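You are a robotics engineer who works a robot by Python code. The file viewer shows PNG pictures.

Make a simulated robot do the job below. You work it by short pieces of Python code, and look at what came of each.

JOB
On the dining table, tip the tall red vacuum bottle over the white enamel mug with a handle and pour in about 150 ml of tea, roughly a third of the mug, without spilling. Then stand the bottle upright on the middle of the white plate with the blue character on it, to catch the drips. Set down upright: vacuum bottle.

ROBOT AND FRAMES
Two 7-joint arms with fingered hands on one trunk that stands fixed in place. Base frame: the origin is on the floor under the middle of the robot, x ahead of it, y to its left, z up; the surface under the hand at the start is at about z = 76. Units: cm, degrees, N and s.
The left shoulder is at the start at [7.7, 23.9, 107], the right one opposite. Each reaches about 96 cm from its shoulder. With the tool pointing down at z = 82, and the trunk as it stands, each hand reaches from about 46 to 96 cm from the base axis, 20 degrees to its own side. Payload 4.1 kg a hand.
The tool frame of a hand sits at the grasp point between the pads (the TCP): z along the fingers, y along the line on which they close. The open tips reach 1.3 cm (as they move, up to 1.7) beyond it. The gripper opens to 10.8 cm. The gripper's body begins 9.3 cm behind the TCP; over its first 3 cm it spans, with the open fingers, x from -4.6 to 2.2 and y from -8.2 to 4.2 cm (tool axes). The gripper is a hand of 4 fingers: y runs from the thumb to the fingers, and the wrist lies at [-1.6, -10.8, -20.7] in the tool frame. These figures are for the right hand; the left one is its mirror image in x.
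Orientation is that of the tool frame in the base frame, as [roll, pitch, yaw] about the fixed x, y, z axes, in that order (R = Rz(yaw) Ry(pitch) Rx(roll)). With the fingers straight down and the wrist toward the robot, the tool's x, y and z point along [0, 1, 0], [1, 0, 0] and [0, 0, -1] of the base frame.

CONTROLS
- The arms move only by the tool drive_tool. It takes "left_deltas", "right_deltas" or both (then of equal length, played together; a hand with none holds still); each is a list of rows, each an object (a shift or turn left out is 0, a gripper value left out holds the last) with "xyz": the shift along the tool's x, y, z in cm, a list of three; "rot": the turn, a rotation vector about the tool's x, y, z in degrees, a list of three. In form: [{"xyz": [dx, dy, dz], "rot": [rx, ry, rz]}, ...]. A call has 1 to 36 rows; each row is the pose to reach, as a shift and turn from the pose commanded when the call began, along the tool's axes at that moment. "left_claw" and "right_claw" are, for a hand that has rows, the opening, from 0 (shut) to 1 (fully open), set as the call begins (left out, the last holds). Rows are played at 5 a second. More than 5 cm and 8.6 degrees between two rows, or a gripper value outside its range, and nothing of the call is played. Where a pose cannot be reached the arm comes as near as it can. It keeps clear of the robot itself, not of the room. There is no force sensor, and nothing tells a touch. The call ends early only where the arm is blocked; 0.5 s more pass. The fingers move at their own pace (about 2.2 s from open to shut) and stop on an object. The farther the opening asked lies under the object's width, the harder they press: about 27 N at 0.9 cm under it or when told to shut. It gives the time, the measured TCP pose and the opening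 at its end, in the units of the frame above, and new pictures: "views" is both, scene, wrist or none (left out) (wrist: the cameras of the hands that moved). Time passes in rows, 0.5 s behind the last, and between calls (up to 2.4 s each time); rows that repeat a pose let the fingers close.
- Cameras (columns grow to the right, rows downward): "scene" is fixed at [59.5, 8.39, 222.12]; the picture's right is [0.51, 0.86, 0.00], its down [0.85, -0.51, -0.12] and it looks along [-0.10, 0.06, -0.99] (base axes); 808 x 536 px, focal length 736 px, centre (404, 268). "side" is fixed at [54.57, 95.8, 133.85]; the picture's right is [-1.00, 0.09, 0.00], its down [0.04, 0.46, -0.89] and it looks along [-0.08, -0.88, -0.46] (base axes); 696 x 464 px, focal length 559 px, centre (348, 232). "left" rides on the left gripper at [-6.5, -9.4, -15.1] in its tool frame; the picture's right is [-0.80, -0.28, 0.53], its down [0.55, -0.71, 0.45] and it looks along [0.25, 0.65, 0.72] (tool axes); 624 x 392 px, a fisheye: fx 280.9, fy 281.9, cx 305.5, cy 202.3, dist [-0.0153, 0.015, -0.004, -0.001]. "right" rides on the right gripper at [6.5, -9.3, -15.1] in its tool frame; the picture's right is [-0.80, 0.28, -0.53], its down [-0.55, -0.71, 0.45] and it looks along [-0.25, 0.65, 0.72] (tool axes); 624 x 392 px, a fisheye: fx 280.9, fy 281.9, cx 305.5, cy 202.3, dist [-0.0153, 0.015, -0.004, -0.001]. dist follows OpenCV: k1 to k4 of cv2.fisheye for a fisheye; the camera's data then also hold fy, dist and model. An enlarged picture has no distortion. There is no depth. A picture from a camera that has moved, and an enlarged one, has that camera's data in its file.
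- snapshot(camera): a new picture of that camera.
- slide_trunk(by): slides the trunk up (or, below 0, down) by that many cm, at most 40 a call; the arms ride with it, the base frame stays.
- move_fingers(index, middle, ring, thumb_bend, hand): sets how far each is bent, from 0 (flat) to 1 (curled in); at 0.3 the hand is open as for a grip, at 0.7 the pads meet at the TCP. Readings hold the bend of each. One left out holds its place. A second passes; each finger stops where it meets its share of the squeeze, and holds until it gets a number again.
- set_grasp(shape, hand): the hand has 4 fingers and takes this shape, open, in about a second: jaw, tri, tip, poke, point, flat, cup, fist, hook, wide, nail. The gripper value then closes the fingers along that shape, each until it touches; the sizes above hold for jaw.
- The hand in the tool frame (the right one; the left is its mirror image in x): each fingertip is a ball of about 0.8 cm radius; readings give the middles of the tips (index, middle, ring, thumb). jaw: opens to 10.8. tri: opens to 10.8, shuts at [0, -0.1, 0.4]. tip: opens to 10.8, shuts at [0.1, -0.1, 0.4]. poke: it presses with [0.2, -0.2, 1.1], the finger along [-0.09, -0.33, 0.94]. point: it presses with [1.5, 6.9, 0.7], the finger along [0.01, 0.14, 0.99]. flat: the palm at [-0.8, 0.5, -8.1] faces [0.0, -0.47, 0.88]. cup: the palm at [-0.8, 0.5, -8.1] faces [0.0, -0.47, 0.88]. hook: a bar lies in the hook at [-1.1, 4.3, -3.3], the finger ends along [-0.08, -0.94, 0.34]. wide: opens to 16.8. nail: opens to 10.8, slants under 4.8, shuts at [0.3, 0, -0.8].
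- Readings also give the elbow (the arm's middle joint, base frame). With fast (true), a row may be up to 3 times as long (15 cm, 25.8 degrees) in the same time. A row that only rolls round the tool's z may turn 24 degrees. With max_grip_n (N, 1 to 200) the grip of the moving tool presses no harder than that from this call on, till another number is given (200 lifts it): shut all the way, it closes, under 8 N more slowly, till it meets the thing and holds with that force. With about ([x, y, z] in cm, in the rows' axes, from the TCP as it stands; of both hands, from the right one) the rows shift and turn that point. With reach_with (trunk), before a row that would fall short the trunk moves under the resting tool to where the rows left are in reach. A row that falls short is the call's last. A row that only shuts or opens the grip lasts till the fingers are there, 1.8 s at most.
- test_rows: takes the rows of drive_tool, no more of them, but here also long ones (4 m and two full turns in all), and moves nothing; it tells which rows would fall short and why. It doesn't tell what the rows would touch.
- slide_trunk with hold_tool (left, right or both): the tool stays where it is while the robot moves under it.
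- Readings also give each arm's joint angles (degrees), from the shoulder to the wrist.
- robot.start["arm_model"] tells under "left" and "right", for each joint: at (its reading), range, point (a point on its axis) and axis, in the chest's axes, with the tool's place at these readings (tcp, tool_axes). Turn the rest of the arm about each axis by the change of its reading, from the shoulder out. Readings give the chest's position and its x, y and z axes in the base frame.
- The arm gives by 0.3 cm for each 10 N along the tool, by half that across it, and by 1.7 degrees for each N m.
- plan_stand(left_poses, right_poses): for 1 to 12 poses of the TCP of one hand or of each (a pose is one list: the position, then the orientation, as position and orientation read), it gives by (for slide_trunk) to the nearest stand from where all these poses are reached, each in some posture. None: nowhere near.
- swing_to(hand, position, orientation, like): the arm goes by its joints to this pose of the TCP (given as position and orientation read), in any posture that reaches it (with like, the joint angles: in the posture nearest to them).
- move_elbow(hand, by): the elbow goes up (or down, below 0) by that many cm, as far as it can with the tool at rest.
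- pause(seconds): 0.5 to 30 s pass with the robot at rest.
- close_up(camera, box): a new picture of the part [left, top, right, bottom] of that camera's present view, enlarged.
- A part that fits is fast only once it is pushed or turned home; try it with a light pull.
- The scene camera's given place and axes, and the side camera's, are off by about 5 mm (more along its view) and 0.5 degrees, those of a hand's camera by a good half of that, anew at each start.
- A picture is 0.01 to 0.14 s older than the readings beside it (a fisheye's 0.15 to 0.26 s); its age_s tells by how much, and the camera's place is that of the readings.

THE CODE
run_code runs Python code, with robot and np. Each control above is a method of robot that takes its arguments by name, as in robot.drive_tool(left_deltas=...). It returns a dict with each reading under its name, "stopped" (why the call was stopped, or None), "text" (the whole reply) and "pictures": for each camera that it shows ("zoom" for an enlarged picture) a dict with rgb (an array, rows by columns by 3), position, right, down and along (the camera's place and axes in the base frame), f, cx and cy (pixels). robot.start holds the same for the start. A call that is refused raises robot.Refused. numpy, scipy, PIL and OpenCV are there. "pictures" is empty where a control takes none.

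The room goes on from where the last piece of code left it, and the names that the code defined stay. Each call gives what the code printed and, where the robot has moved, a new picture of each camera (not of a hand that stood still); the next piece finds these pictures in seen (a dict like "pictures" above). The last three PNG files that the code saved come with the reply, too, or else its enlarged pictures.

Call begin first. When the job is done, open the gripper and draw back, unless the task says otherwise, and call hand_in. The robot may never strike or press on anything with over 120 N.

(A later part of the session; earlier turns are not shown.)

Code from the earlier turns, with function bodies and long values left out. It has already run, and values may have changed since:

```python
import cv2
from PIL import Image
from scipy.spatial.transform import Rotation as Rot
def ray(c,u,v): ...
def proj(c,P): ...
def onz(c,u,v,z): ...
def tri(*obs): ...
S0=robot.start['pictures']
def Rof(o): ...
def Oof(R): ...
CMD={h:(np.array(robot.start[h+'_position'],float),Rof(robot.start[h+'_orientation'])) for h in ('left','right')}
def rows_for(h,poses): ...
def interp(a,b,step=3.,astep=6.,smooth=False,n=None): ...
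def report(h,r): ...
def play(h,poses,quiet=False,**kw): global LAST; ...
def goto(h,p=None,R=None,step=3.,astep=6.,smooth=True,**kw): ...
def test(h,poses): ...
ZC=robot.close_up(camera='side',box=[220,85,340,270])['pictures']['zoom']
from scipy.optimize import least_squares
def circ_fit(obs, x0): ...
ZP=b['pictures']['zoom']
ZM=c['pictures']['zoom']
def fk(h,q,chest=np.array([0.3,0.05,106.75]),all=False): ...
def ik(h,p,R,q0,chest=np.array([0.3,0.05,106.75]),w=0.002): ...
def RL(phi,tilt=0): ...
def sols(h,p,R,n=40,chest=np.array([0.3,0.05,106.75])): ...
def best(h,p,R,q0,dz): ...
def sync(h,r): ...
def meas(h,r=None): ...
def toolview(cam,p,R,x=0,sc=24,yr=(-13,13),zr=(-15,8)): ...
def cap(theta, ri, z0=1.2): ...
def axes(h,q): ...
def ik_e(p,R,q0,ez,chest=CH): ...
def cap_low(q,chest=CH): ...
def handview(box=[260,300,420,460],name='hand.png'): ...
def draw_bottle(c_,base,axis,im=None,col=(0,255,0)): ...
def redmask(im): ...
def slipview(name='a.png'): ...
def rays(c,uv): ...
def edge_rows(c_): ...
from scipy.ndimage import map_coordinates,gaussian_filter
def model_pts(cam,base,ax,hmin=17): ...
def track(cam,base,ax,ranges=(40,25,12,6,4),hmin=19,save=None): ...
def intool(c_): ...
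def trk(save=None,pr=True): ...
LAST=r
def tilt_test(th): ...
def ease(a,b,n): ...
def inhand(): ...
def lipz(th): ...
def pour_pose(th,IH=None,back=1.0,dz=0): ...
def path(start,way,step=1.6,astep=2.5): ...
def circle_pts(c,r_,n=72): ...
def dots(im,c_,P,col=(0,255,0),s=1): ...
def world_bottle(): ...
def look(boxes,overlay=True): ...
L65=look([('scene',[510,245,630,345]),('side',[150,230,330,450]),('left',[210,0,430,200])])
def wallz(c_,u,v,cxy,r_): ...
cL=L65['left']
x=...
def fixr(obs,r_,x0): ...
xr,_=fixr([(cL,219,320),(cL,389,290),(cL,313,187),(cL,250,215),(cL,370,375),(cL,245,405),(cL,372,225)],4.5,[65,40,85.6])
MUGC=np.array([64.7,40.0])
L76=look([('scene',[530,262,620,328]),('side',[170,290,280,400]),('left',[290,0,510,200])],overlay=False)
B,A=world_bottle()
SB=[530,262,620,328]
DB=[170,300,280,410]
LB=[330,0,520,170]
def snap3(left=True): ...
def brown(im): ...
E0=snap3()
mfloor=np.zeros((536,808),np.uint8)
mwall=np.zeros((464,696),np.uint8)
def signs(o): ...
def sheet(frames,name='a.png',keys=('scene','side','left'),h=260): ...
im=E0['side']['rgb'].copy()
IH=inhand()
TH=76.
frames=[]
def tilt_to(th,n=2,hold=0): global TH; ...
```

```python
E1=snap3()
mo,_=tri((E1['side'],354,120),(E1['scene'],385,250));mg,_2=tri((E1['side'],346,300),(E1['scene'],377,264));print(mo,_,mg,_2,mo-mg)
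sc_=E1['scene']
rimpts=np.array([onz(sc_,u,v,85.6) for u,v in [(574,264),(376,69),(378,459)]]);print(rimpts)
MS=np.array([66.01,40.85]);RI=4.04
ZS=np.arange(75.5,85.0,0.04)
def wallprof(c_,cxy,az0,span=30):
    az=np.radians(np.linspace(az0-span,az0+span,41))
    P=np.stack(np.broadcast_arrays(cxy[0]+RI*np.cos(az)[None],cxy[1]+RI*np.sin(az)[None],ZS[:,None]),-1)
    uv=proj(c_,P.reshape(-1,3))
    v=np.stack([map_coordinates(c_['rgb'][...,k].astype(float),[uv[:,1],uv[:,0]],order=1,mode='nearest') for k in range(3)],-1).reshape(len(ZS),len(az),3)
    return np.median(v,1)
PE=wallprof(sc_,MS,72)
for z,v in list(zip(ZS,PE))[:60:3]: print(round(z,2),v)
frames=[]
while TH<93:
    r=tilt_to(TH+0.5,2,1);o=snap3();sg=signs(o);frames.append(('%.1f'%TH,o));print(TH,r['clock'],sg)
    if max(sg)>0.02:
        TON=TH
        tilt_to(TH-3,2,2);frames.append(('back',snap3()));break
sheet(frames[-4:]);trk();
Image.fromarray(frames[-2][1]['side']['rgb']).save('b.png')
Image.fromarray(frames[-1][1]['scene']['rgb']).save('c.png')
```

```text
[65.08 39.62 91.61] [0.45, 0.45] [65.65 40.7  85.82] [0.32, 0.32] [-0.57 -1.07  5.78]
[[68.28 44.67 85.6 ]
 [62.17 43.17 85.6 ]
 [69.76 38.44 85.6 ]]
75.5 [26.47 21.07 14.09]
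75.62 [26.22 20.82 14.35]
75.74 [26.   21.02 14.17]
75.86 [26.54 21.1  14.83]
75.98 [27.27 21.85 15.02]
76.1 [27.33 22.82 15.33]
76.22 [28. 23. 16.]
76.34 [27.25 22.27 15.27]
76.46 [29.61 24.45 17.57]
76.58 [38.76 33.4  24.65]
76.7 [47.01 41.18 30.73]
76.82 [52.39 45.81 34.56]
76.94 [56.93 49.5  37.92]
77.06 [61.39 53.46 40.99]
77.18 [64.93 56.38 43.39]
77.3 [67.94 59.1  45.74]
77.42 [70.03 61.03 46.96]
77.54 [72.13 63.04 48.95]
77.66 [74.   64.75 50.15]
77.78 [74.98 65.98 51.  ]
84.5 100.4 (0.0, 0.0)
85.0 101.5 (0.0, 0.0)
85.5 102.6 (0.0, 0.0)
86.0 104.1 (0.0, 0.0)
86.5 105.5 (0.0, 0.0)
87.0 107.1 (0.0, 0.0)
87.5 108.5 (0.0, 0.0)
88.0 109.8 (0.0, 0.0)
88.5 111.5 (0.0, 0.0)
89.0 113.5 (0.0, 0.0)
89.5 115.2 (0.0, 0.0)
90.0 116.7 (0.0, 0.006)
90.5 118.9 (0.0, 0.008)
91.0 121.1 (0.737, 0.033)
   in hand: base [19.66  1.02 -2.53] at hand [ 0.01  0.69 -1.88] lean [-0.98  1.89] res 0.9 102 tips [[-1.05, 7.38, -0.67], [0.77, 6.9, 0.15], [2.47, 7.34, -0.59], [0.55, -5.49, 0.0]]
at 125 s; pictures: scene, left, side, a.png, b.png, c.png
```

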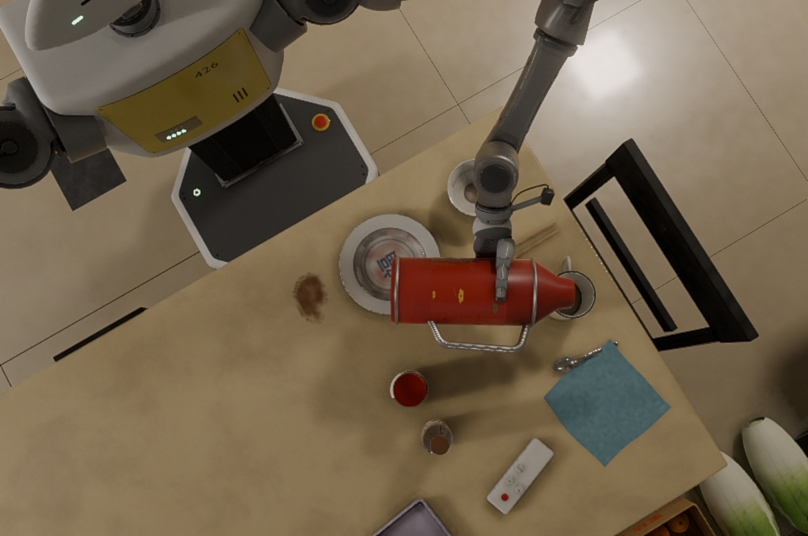

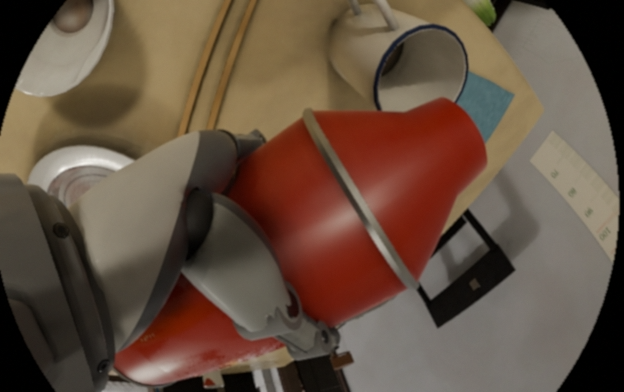

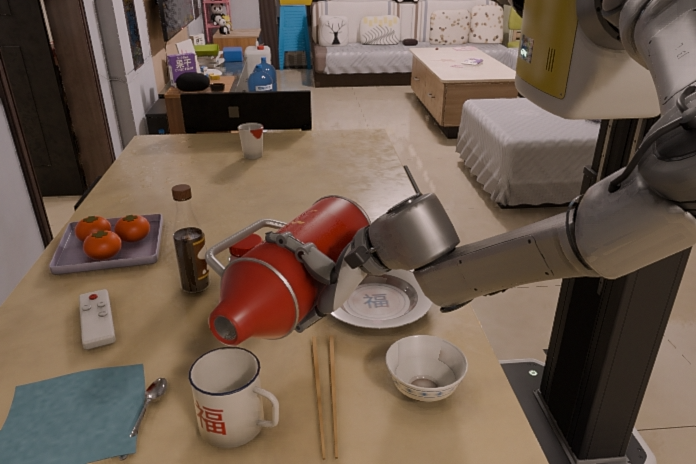

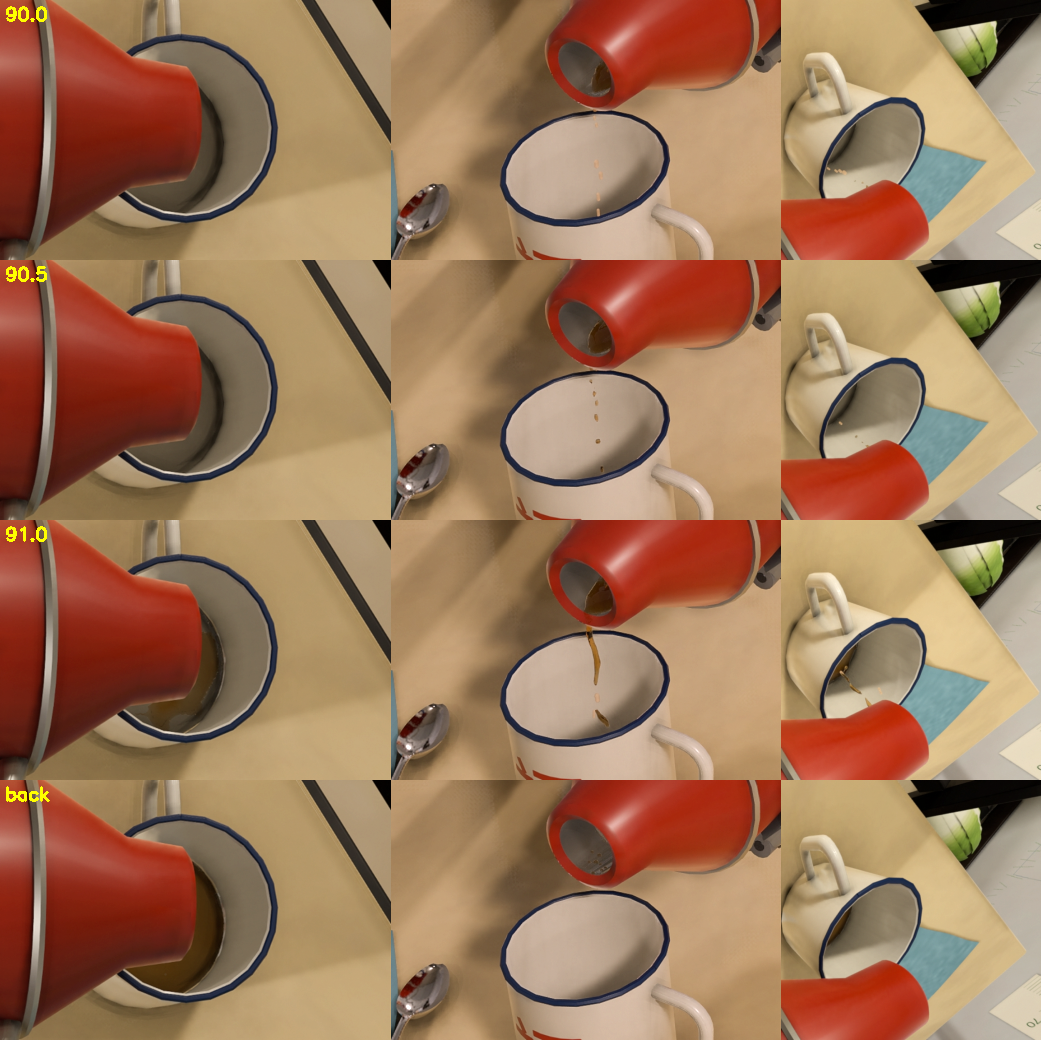

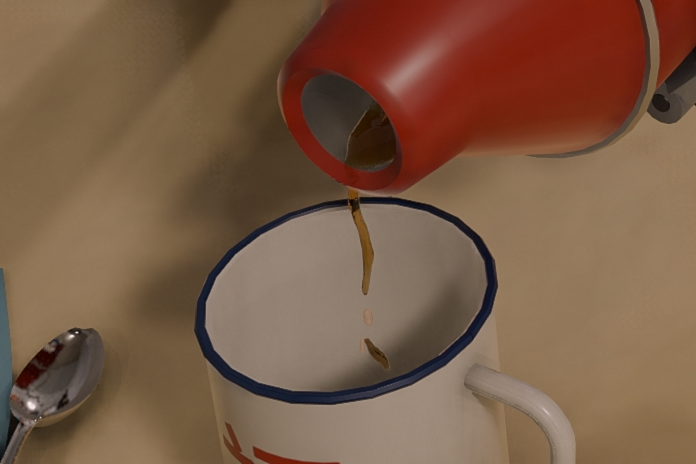

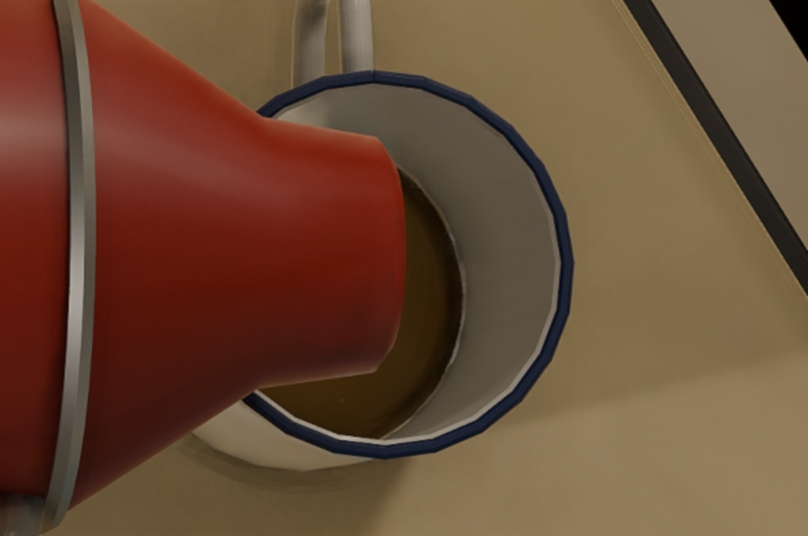

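```python
Z0=76.5;AREA=np.pi*4.05**2*0.99
def level(c_):
    pr=wallprof(c_,MS,72,24)[:,2]
    wall=np.maximum(PE[:,2],40)
    ratio=pr/wall; ratio/=np.median(ratio[(ZS>82.5)&(ZS<84.3)])
    low=np.where((ratio<0.55)&(ZS<83))[0]
    return float(ZS[low.max()]) if len(low) else 76.
print('empty',level(E1['scene']),'now',level(frames[-1][1]['scene']))
pr=wallprof(frames[-1][1]['scene'],MS,72,24)
for z,v in list(zip(ZS,pr))[15:60:3]: print(round(z,2),v)
_pp=pour_pose
BACK=0.6
def tilt_to(th,n=2,hold=0):
    global TH
    r=play('left',[pour_pose(t,IH,back=BACK) for t in np.linspace(TH,th,n+1)[1:]]+[pour_pose(th,IH,back=BACK)]*hold,quiet=True);TH=th;return r
def pour_until(vstop,th0,thmax,rate=8,maxit=25):
    log=[];fr=[]
    tilt_to(th0-1,4);r=tilt_to(th0,2)
    for i in range(maxit):
        z=robot.close_up(camera='scene',box=SB);c_=z['pictures']['zoom'];v=(level(c_)-Z0)*AREA;t=z.get('clock',LAST['clock'])
        log.append((t,TH,v));fr.append(c_)
        q_=(log[-1][2]-log[max(len(log)-3,0)][2])/max(log[-1][0]-log[max(len(log)-3,0)][0],0.1)
        print('t %.1f th %.2f v %.0f rate %.1f'%(t,TH,v,q_))
        if v>=vstop: break
        if i==4: fr.append(robot.close_up(camera='side',box=DB)['pictures']['zoom']);Image.fromarray(fr[-1]['rgb']).save('b.png')
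        tilt_to(min(TH+(0.25 if (q_<rate and i>=1) else 0),thmax),1)
    thl=TH
    tilt_to(87,2,6)
    return log,fr,thl
log,fr,THL=pour_until(90,91.5,94.5)
robot.pause(seconds=1.5)
o=snap3();print('level',level(o['scene']),(level(o['scene'])-Z0)*AREA)
Image.fromarray(o['scene']['rgb']).save('a.png');Image.fromarray(o['left']['rgb']).save('c.png')
```

```text
empty 76.54000000000016 now 76.50000000000016
76.1 [26.12 15.58  4.94]
76.22 [26.96 17.2   5.42]
76.34 [27.22 17.    5.15]
76.46 [33.22 22.49  9.87]
76.58 [53.56 42.66 30.41]
76.7 [73.76 61.54 46.97]
76.82 [78.36 65.96 53.07]
76.94 [72.   61.95 50.09]
77.06 [63.54 54.49 41.83]
77.18 [65.69 56.94 43.56]
77.3 [67.73 59.04 45.57]
77.42 [69.98 61.3  47.21]
77.54 [71.92 63.   48.57]
77.66 [73.64 64.   49.53]
77.78 [74.84 65.23 50.67]
t 127.6 th 91.50 v 10 rate 0.0
t 128.8 th 91.50 v 14 rate 3.4
t 130.0 th 91.75 v 33 rate 9.4
t 131.2 th 91.75 v 41 rate 11.1
t 132.3 th 91.75 v 53 rate 8.9
t 133.9 th 91.75 v 69 rate 10.6
t 135.1 th 91.75 v 76 rate 8.0
t 136.2 th 91.75 v 84 rate 6.2
t 137.4 th 92.00 v 90 rate 6.2
t 138.5 th 92.25 v 90 rate 2.7
t 139.7 th 92.50 v 96 rate 2.7
level 78.58000000000048 106.1105214322677
at 145 s; pictures: scene, left, side, b.png, a.png, c.png
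```

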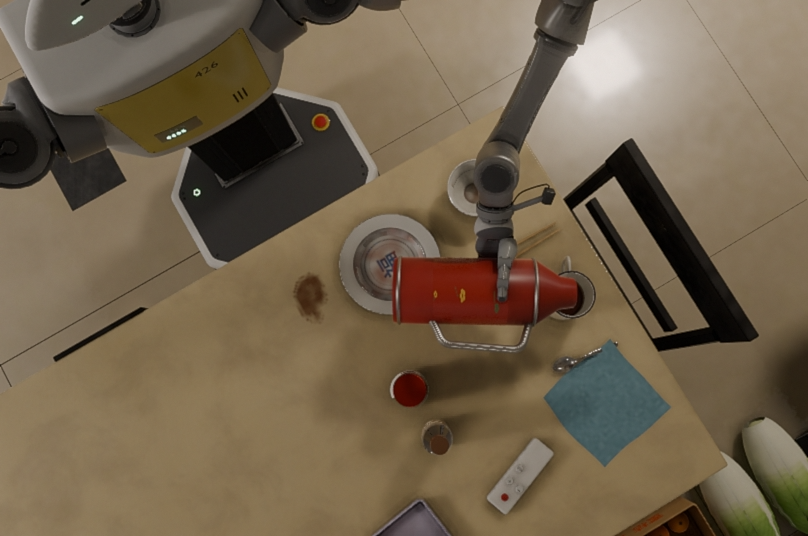

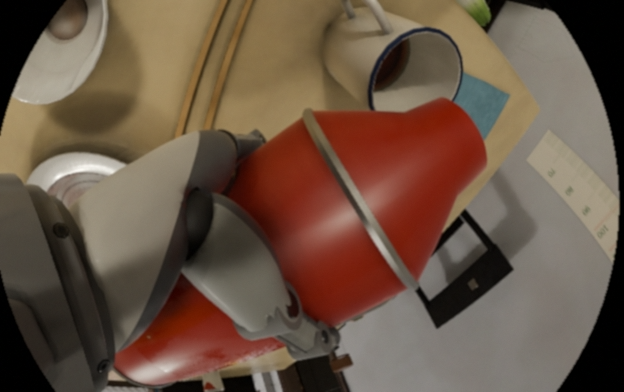

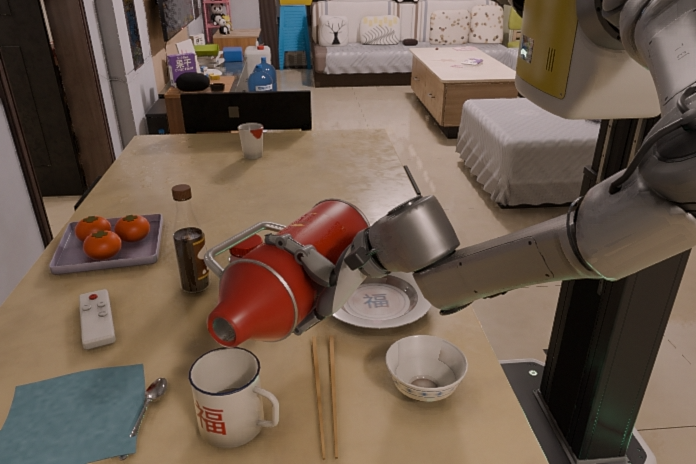

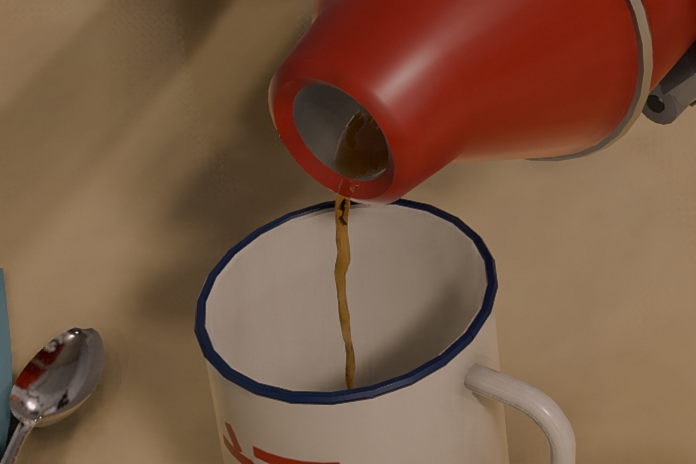

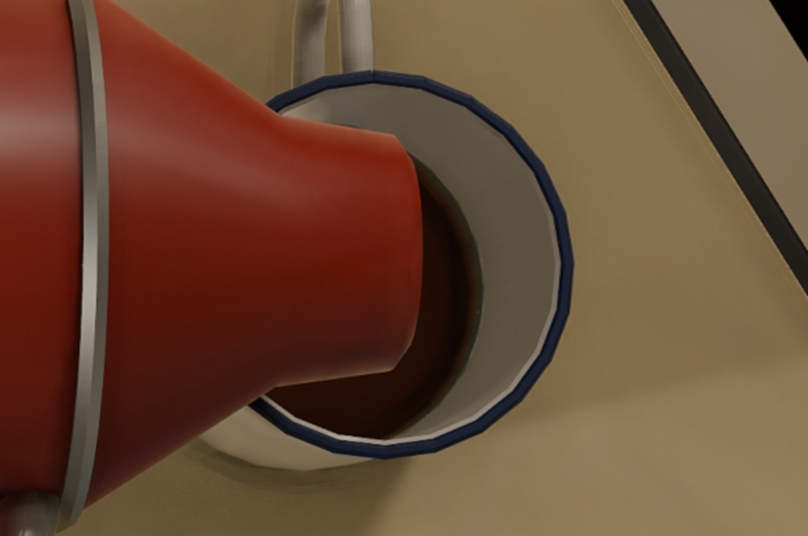

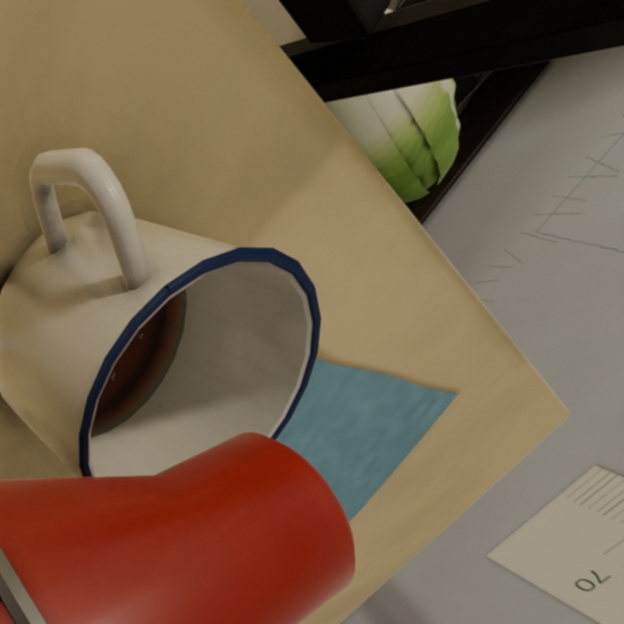

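```python
def rim_fit(c_,x0=(64.8,40.1,85.6),rm=4.3):
    im=c_['rgb'].astype(float)
    m=(im[...,2]>im[...,0]+8)&(im.sum(2)<190)
    vv,uu=np.nonzero(m)
    o,d=rays(c_,np.c_[uu,vv])
    def rr(x):
        P=o+d*((x[2]-o[2])/d[:,2])[:,None];return np.hypot(P[:,0]-x[0],P[:,1]-x[1])
    k=np.abs(rr(x0)-rm)<0.9;d=d[k]
    s=least_squares(lambda x:rr(x)-rm,x0,loss='soft_l1',f_scale=0.15);return s.x,int(k.sum()),np.percentile(s.fun,[5,95])
xs,n,pc=rim_fit(o['scene'],(66,40.85,85.6));print('scene',xs,n,pc)
cl_=o['left'];x,n,pc=rim_fit(cl_);print('left',x,n,pc)
print('depth below rim',[round(x[2]-wallz(cl_,u,v,x[:2],4.05),2) for u,v in [(186,305),(181,345),(163,385),(135,415),(110,430)]])
x2,n,pc=rim_fit(L76['left']);print(x2,'floor depth',[round(x2[2]-wallz(L76['left'],u,v,x2[:2],4.05),2) for u,v in [(140,295),(133,335),(115,362)]])
x3,n,pc=rim_fit(cL);print(x3,'floor depth',[round(x3[2]-wallz(cL,u,v,x3[:2],4.05),2) for u,v in [(262,295),(256,265),(255,335)]])
pr=wallprof(o['scene'],MS,72,24)
for z,v in list(zip(ZS,pr))[60:95:2]: print(round(z,2),v)
def crop(c_,box,s=4,g=1.6):
    im=c_['rgb'][box[1]:box[3],box[0]:box[2]];return cv2.resize(np.clip(im*g,0,255).astype(np.uint8),None,fx=s,fy=s,interpolation=cv2.INTER_CUBIC)
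Image.fromarray(np.hstack([crop(cl_,[70,260,220,450]),crop(L76['left'],[80,230,230,420]),crop(cL,[200,210,350,400])])).save('a.png')
```

```text
scene [65.99 40.92 85.23] 8242 [-0.11  0.11]
left [64.76 40.07 85.61] 3916 [-0.12  0.12]
depth below rim [np.float64(7.0), np.float64(6.87), np.float64(6.8), np.float64(6.92), np.float64(7.07)]
[64.74 40.11 85.56] floor depth [np.float64(9.25), np.float64(9.11), np.float64(9.3)]
[64.84 40.22 85.43] floor depth [np.float64(9.19), np.float64(9.33), np.float64(9.19)]
77.9 [41.77 26.01 13.55]
77.98 [42.31 28.01 15.25]
78.06 [42.73 29.6  16.97]
78.14 [42.94 31.04 18.69]
78.22 [42.16 32.67 19.94]
78.3 [41.07 33.99 21.41]
78.38 [40.3  34.85 22.79]
78.46 [39.82 35.54 23.75]
78.54 [43.49 38.93 26.75]
78.62 [53.24 47.15 34.74]
78.7 [67.42 59.2  45.16]
78.78 [78.53 69.09 54.68]
78.86 [82.61 72.85 57.03]
78.94 [83.36 73.25 57.33]
79.02 [83.86 73.64 57.67]
79.1 [83.73 73.73 57.57]
79.18 [84.28 74.   57.87]
79.26 [84.79 74.24 58.33]
at 145 s; pictures: a.png
```

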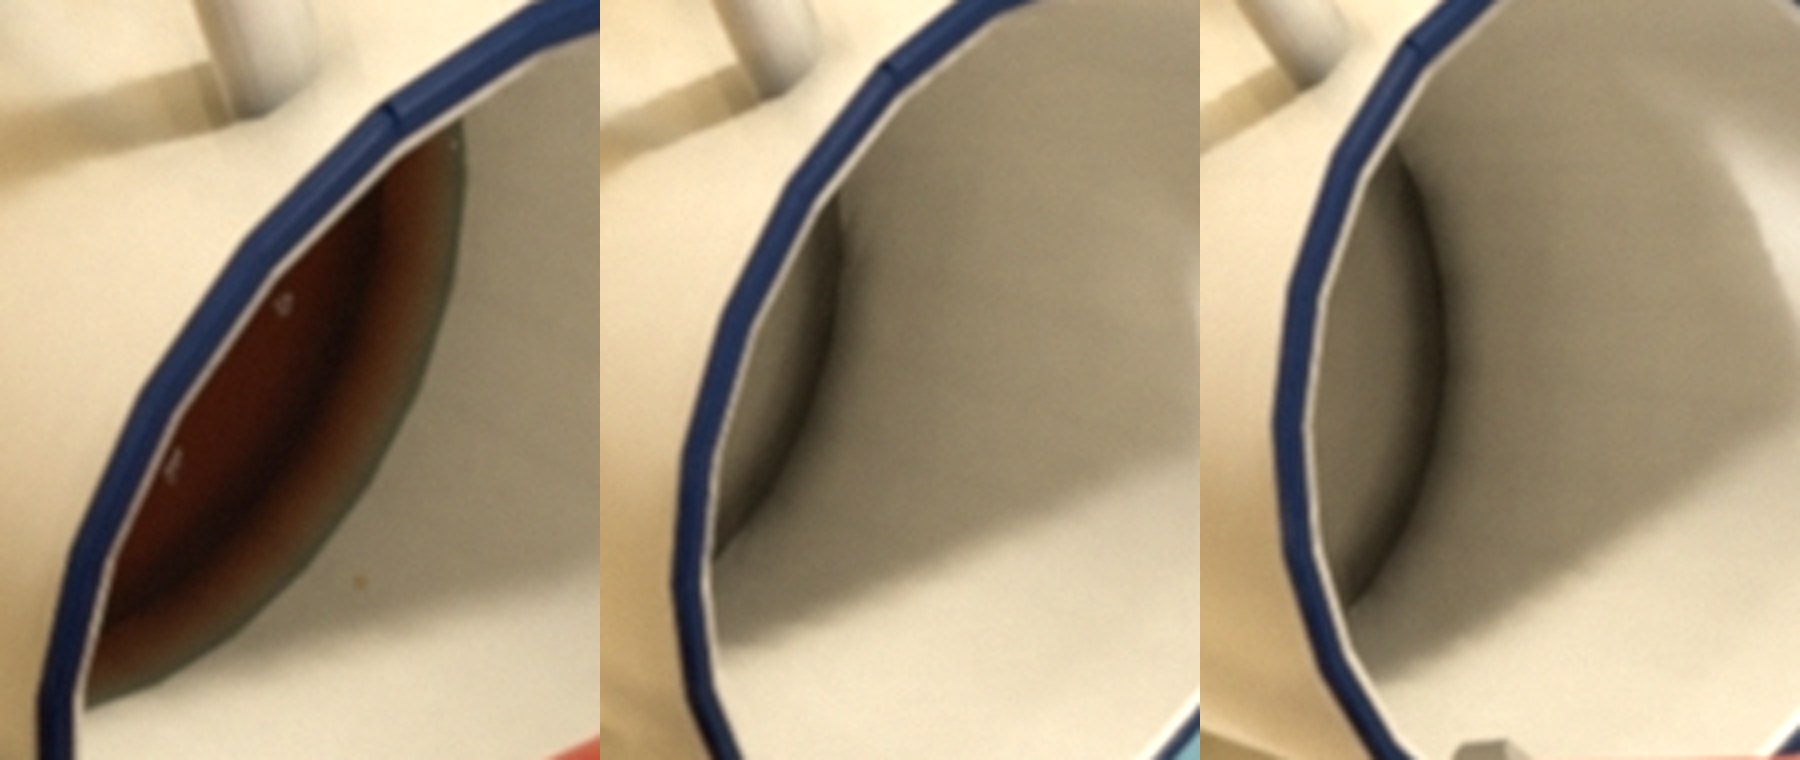

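```python
log,fr,THL=pour_until(138,92.6,94.5,rate=5)
robot.pause(seconds=2)
o=snap3();print('level',level(o['scene']),(level(o['scene'])-Z0)*AREA)
Image.fromarray(o['scene']['rgb']).save('a.png');Image.fromarray(o['left']['rgb']).save('c.png');Image.fromarray(o['side']['rgb']).save('b.png')
```

```text
t 147.2 th 92.60 v 114 rate 0.0
t 148.3 th 92.60 v 127 rate 11.1
t 149.5 th 92.60 v 133 rate 8.0
t 150.6 th 92.60 v 139 rate 5.3
level 79.3000000000006 142.84108654343453
at 156 s; pictures: scene, left, side, a.png, c.png, b.png
```

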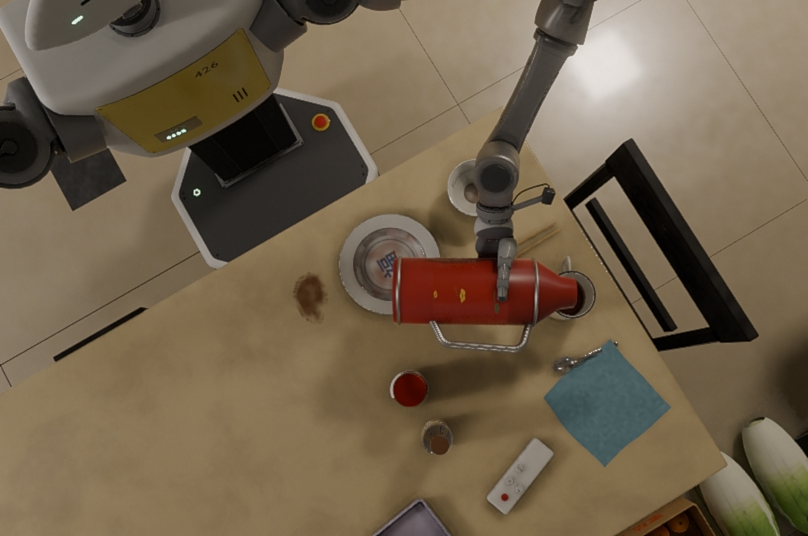

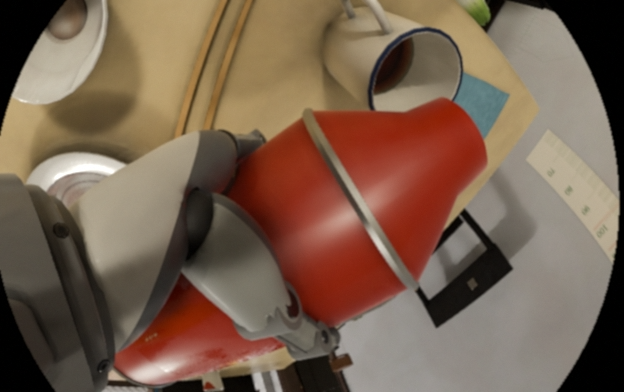

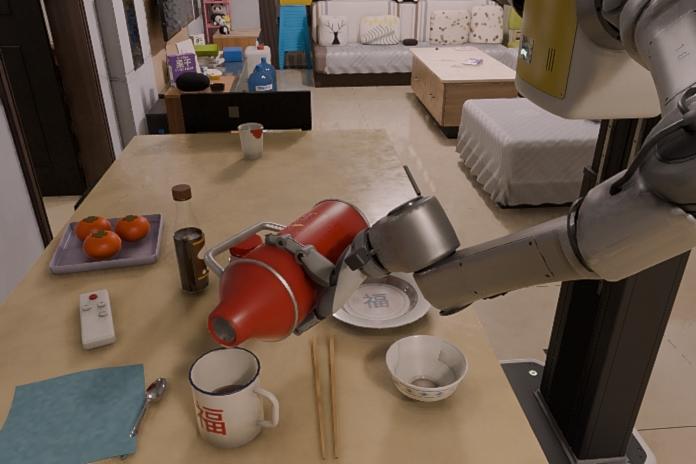

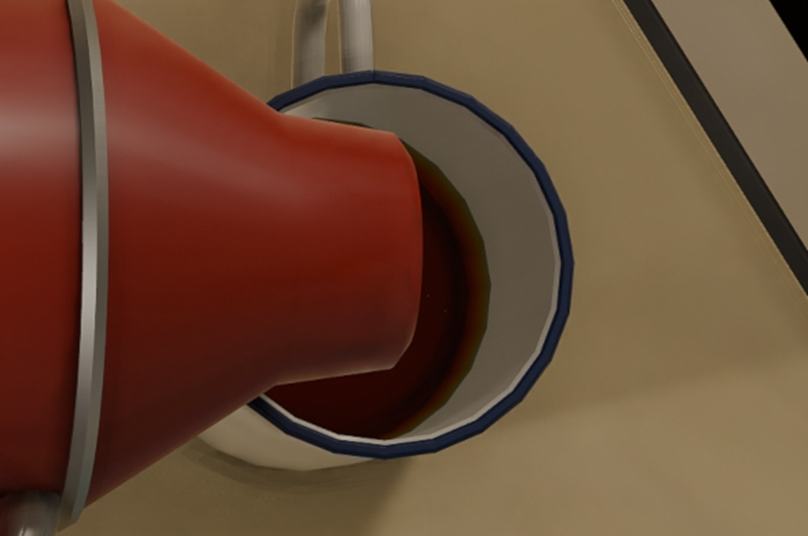

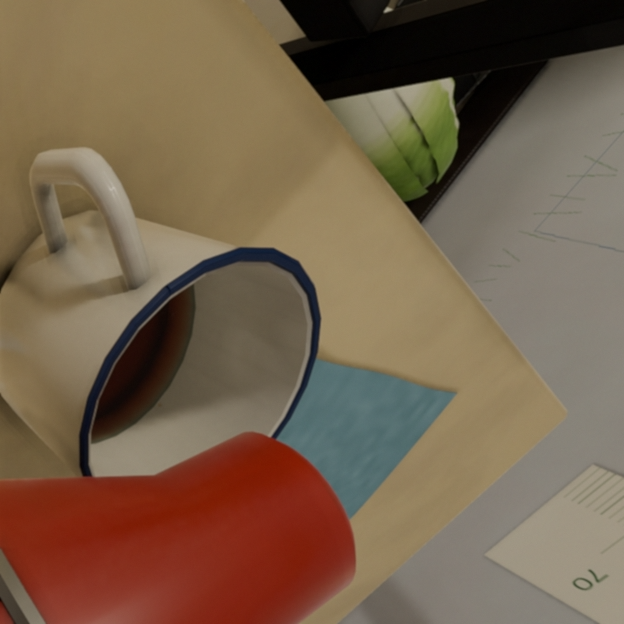

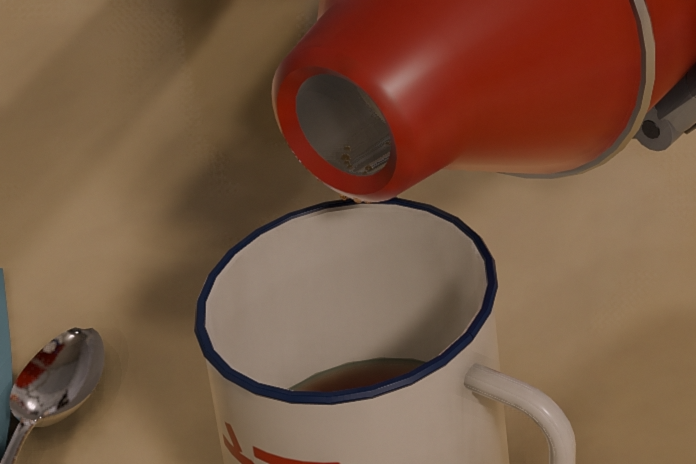

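```python
def level_any(c_,x0,azs,rin=4.05):
    x,n,pc=rim_fit(c_,x0)
    out=[]
    for az in np.radians(azs):
        ds=np.arange(4.5,7.6,0.02)
        P=np.c_[np.full(len(ds),x[0]+rin*np.cos(az)),np.full(len(ds),x[1]+rin*np.sin(az)),x[2]-ds]
        uv=proj(c_,P);g=map_coordinates(gaussian_filter(c_['rgb'][...,2].astype(float),0.8),[uv[:,1],uv[:,0]],order=1)
        gr=np.gradient(gaussian_filter(g,2));k=(ds>5.4)&(ds<6.9)
        out.append(ds[k][gr[k].argmin()])
    return x,np.array(out)
print('left',level_any(o['left'],(64.8,40.1,85.6),np.arange(-15,46,10)))
print('side',level_any(o['side'],(65.3,40.3,85.6),np.arange(-90,-69,5)))
print('scene',level_any(o['scene'],(66,40.85,85.6),np.arange(50,96,9)))
```

```text
left (array([64.77, 40.13, 85.54]), array([6.42, 6.44, 6.42, 6.4 , 6.42, 6.4 , 6.36]))
side (array([65.37, 40.19, 85.64]), array([6.28, 6.3 , 6.32, 6.28, 6.32]))
scene (array([65.99, 40.92, 85.24]), array([6.16, 6.02, 6.18, 6.16, 6.2 , 6.28]))
at 156 s; pictures: none, as the robot has not moved
```

```python
seq=list(np.linspace(87,91.7,5)[1:])+[92.2,92.7]+[92.7]*5+[90,87]+[87]*8
r=play('left',[pour_pose(t,IH,back=BACK) for t in seq],quiet=True);TH=87
robot.pause(seconds=3)
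o=snap3();print('level',level(o['scene']),(level(o['scene'])-Z0)*AREA)
print('left',level_any(o['left'],(64.8,40.1,85.6),np.arange(-15,46,10)))
print('side',level_any(o['side'],(65.3,40.3,85.6),np.arange(-90,-69,5)))
Image.fromarray(o['scene']['rgb']).save('a.png');Image.fromarray(o['side']['rgb']).save('b.png')
```

```text
level 79.3800000000006 146.9222604446753
left (array([64.72, 40.23, 85.5 ]), array([6.22, 6.24, 6.24, 6.2 , 6.22, 6.2 , 6.18]))
side (array([65.37, 40.19, 85.64]), array([6.08, 6.12, 6.12, 6.1 , 6.12]))
at 165 s; pictures: scene, left, side, a.png, b.png
```

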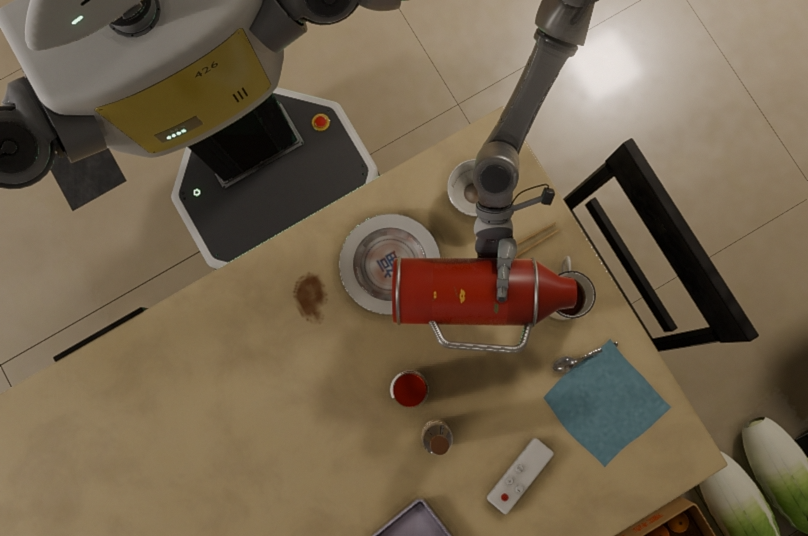

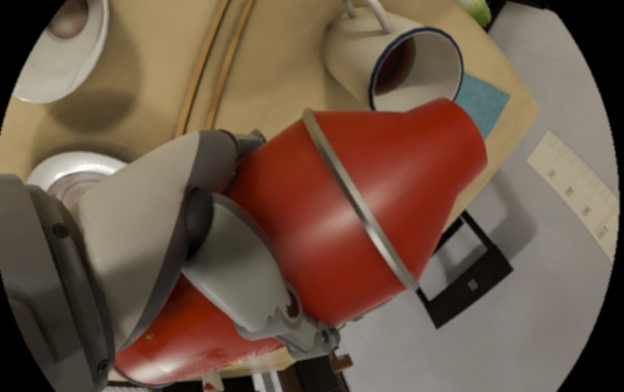

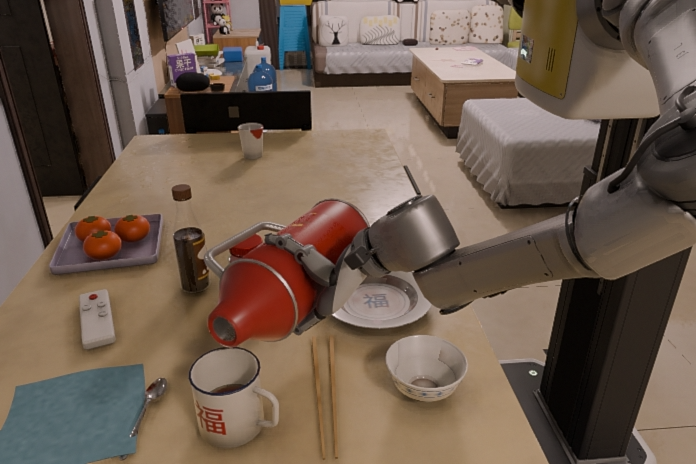

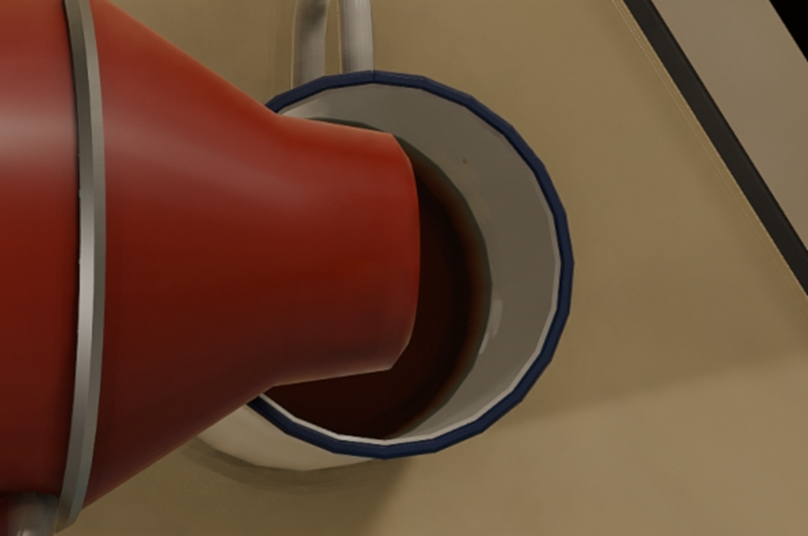

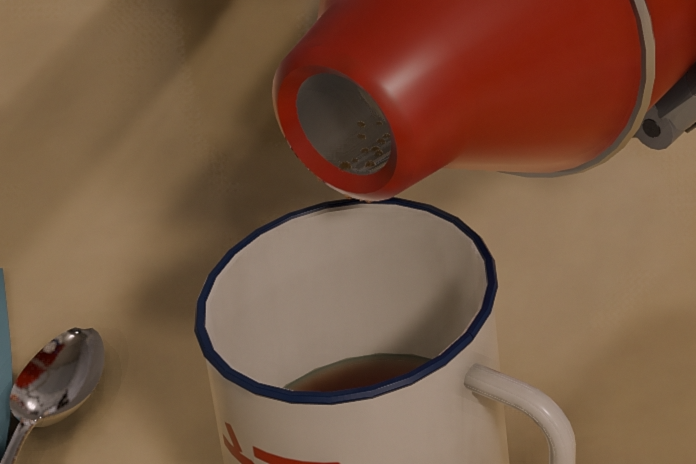

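```python
r=play('left',[pour_pose(t,IH,back=BACK) for t in ease(87,68,16)]+[pour_pose(68,IH,back=BACK)]*5);trk()
LP1=robot.snapshot(camera='left')['pictures']['left']
r=play('left',path(CMD['left'],[pour_pose(50,IH,dz=1),pour_pose(35,IH,back=3,dz=3)],astep=2));trk()
z=robot.close_up(camera='side',box=[150,320,350,464])['pictures']['zoom'];Image.fromarray(z['rgb']).save('a.png')
zp=robot.close_up(camera='side',box=[310,250,445,340])['pictures']['zoom'];Image.fromarray(np.clip(zp['rgb']*1.3,0,255).astype(np.uint8)).save('b.png')
Image.fromarray(cv2.resize(S0['left']['rgb'][170:330,460:620],None,fx=5,fy=5,interpolation=cv2.INTER_CUBIC)).save('c.png')
```

```text
left t 169.5 pos [59.18 27.52 94.75] ori [-90.2, 20.0, -120.3] gap 12.4 err [-0.07 -0.1  -0.04] rot [-0.09  0.27 -0.23] stop None
   q [42.0, 76.7, -90.2, 121.2, -24.9, -41.2, -95.9] elb [23.35, 58.72, 120.83] chest z 126.69
   in hand: base [19.69  1.12 -2.59] at hand [ 0.02  0.69 -1.9 ] lean [-1.27  2.01] res 0.82 103 tips [[-1.05, 7.38, -0.67], [0.77, 6.9, 0.15], [2.59, 7.32, -0.59], [0.55, -5.49, 0.0]]
left t 174.8 pos [ 59.71  28.32 104.23] ori [-89.7, 52.9, -119.9] gap 12.42 err [ 0.02 -0.06  0.01] rot [-0.36  0.   -0.14] stop None
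   q [50.3, 78.4, -95.4, 130.2, -26.6, -66.8, -120.7] elb [24.66, 58.5, 123.77] chest z 126.69
   in hand: base [19.71  0.98 -2.66] at hand [ 0.02  0.69 -1.87] lean [-0.84  2.31] res 0.64 104 tips [[-0.9, 7.28, -0.68], [0.92, 6.91, 0.17], [2.59, 7.32, -0.59], [0.55, -5.49, 0.0]]
at 175 s; pictures: scene, left, side, a.png, b.png, c.png
```

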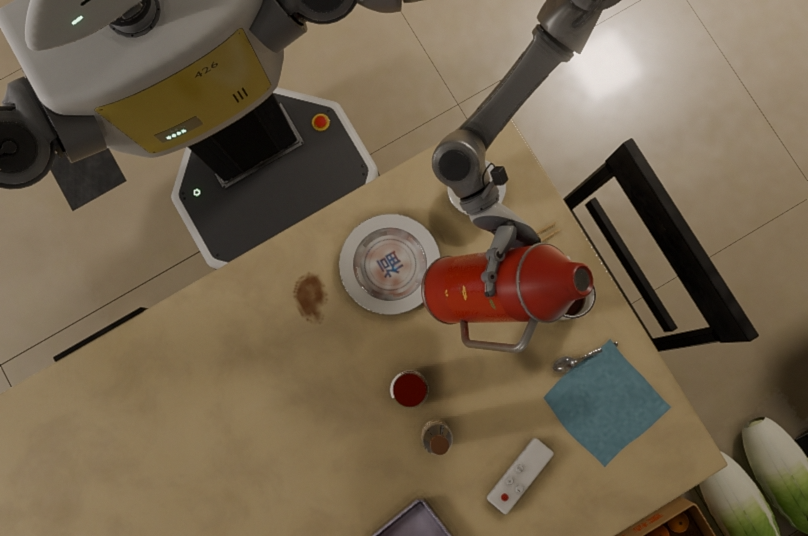

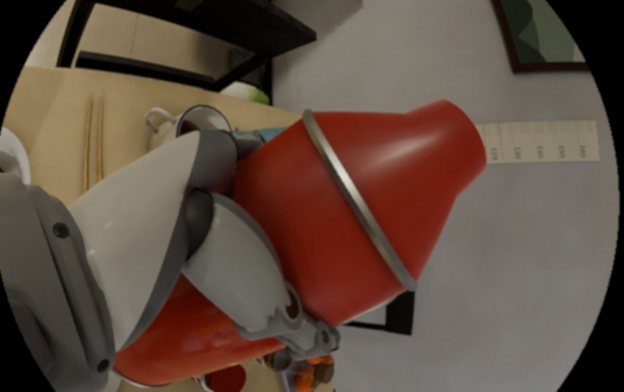

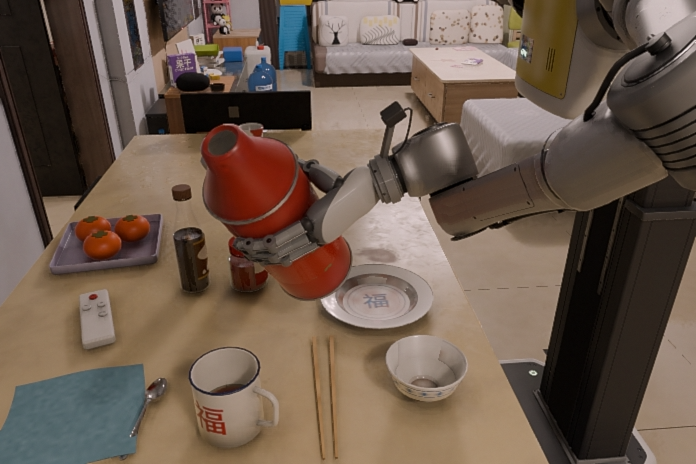

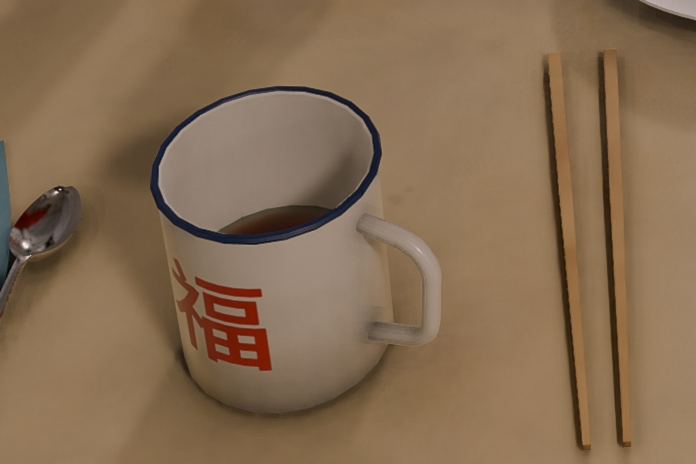

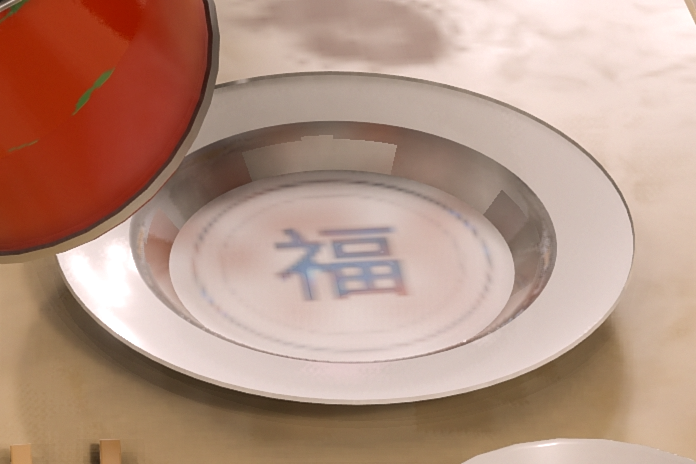

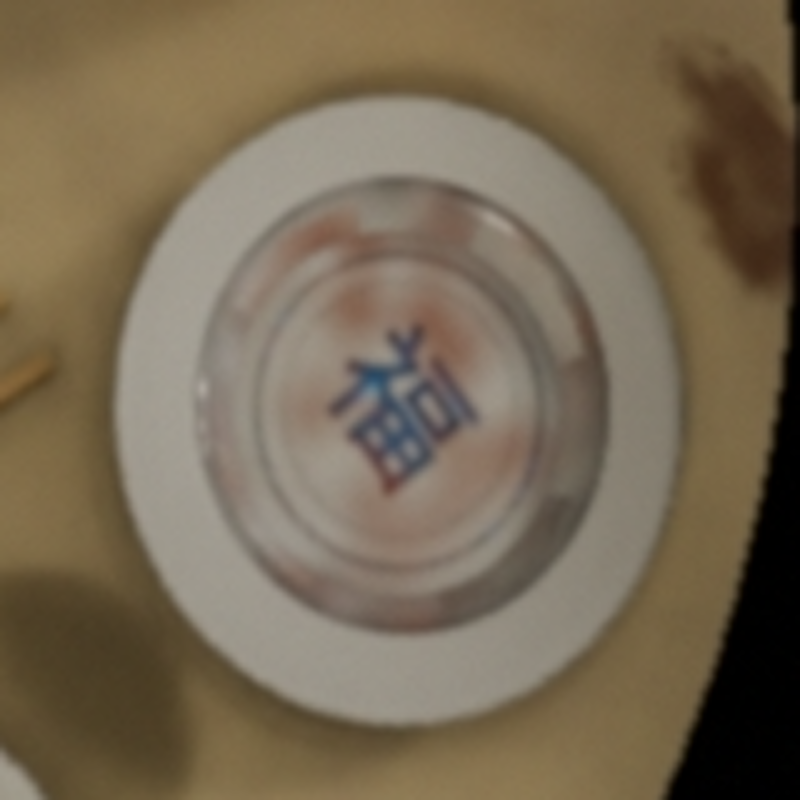

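```python
print('rim',circ_fit([(ZP,195,265),(ZP,613,265),(ZP,404,57),(ZP,404,472),(zp,634,245),(zp,57,255),(zp,340,71),(zp,355,402)],[42,14,78,10]))
print('well',circ_fit([(ZP,252,265),(ZP,557,265),(ZP,404,113),(ZP,404,416),(zp,556,245),(zp,130,240),(zp,340,121),(zp,350,363)],[42,14,78,7]))
print('floor',circ_fit([(ZP,283,268),(ZP,527,268),(ZP,404,146),(ZP,404,389),(zp,515,270),(zp,169,262),(zp,340,170)],[42,14,77,6]))
cl_=S0['left'];g=lambda u,v:(cl_,460+(u+.5)/5-.5,170+(v+.5)/5-.5)
print('left rim',fixr([g(115,400),g(684,420),g(400,94),g(400,725),g(200,185),g(600,190),g(200,640),g(600,640)],9.86,[42,14,78]))
print('left well',fixr([g(196,400),g(609,410),g(400,175),g(410,635)],7.2,[42,14,78]))
# side-camera floor height relative to the bottle's former foot
print('bottle foot in side cam', wallz(ZC,350,447,np.array([59.3,-6.5]),5.5))
def up_pose(xy,zb,phi,IH=None):
    bb,aa=IH or inhand()
    ax=np.cross(aa,[-1,0,0]);ang=np.arcsin(np.linalg.norm(ax))
    Rc=Rot.from_rotvec(ax/np.linalg.norm(ax)*ang).as_matrix()
    R=RL(phi)@Rc
    return np.r_[xy,zb]-R@bb,R
PL=np.array([42.1,14.3])
for phi in (-85,-95,-105):
    p,R=up_pose(PL,76.7,phi);qq=np.array([32,70,-85,109,-117,-42,-100.])
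    for ez in (112,117,122):
        qq,e=ik_e(p,R,qq,ez);print(phi,p,ez,np.round(qq),round(e,2),*cap_low(qq))
way=[(np.array([55,22,106.]),RL(-55,22)),up_pose([47,16],84,-80),up_pose(PL,83,-98)]
print(test('left',way+[up_pose(PL,76.5,-98)]))
```

```text
rim (array([42.79, 15.02, 79.07,  9.89]), np.float64(0.3182046935615368))
well (array([42.78, 15.04, 78.57,  7.25]), np.float64(0.25516705519075966))
floor (array([42.78, 15.04, 77.34,  5.89]), np.float64(0.23351861189615342))
left rim (array([42.2 , 14.25, 79.48]), np.float64(0.1077947547278395))
left well (array([42.26, 14.18, 78.96]), np.float64(0.040062942351318576))
bottle foot in side cam 69.96124776824846
-85 [41.5  12.4  96.52] 112 [  19.   68.  -69.  113. -116.  -34. -103.] 0.0 [36.1 38.5 88.4] [30.3 33.3 88.2]
-85 [41.5  12.4  96.52] 117 [  43.   69. -103.  112. -101.  -52. -112.] 0.0 [35.3 37.8 86.9] [29.5 32.6 88. ]
-85 [41.5  12.4  96.52] 122 [  69.   55. -142.  111.  -86.  -80. -114.] 0.0 [35.1 37.6 86.6] [29.4 32.5 88. ]
-95 [41.18 12.53 96.52] 112 [  16.   68.  -57.  113. -146.  -27.  -71.] 0.0 [41.9 40.1 94.5] [29.4 32.3 87.7]
-95 [41.18 12.53 96.52] 117 [  38.   71.  -89.  110. -121.  -42.  -91.] 0.0 [41.2 39.7 90.4] [34.8 35.7 88.7]
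-95 [41.18 12.53 96.52] 122 [  63.   64. -126.  108. -104.  -62. -102.] 0.0 [40.5 39.2 88.5] [33.8 35.1 88.3]
-105 [40.88 12.72 96.52] 112 [  21.   69.  -57.  111. -164.  -31.  -51.] 0.32 [45.6 39.6 98.3] [35.  35.1 87. ]
-105 [40.88 12.72 96.52] 117 [  37.   71.  -80.  108. -143.  -38.  -69.] 0.0 [46.3 39.8 94.8] [32.9 34.3 87.7]
-105 [40.88 12.72 96.52] 122 [  60.   66. -115.  104. -121.  -54.  -86.] 0.0 [46.  39.6 91.4] [31.2 33.6 88.9]
every row is in reach
left fingertips at the last pose, as now bent (base frame): [[48.4, 12.3, 97.0], [47.8, 11.4, 95.2], [48.3, 12.1, 93.5], [35.6, 13.2, 95.9]]
at 175 s; pictures: scene, side
```

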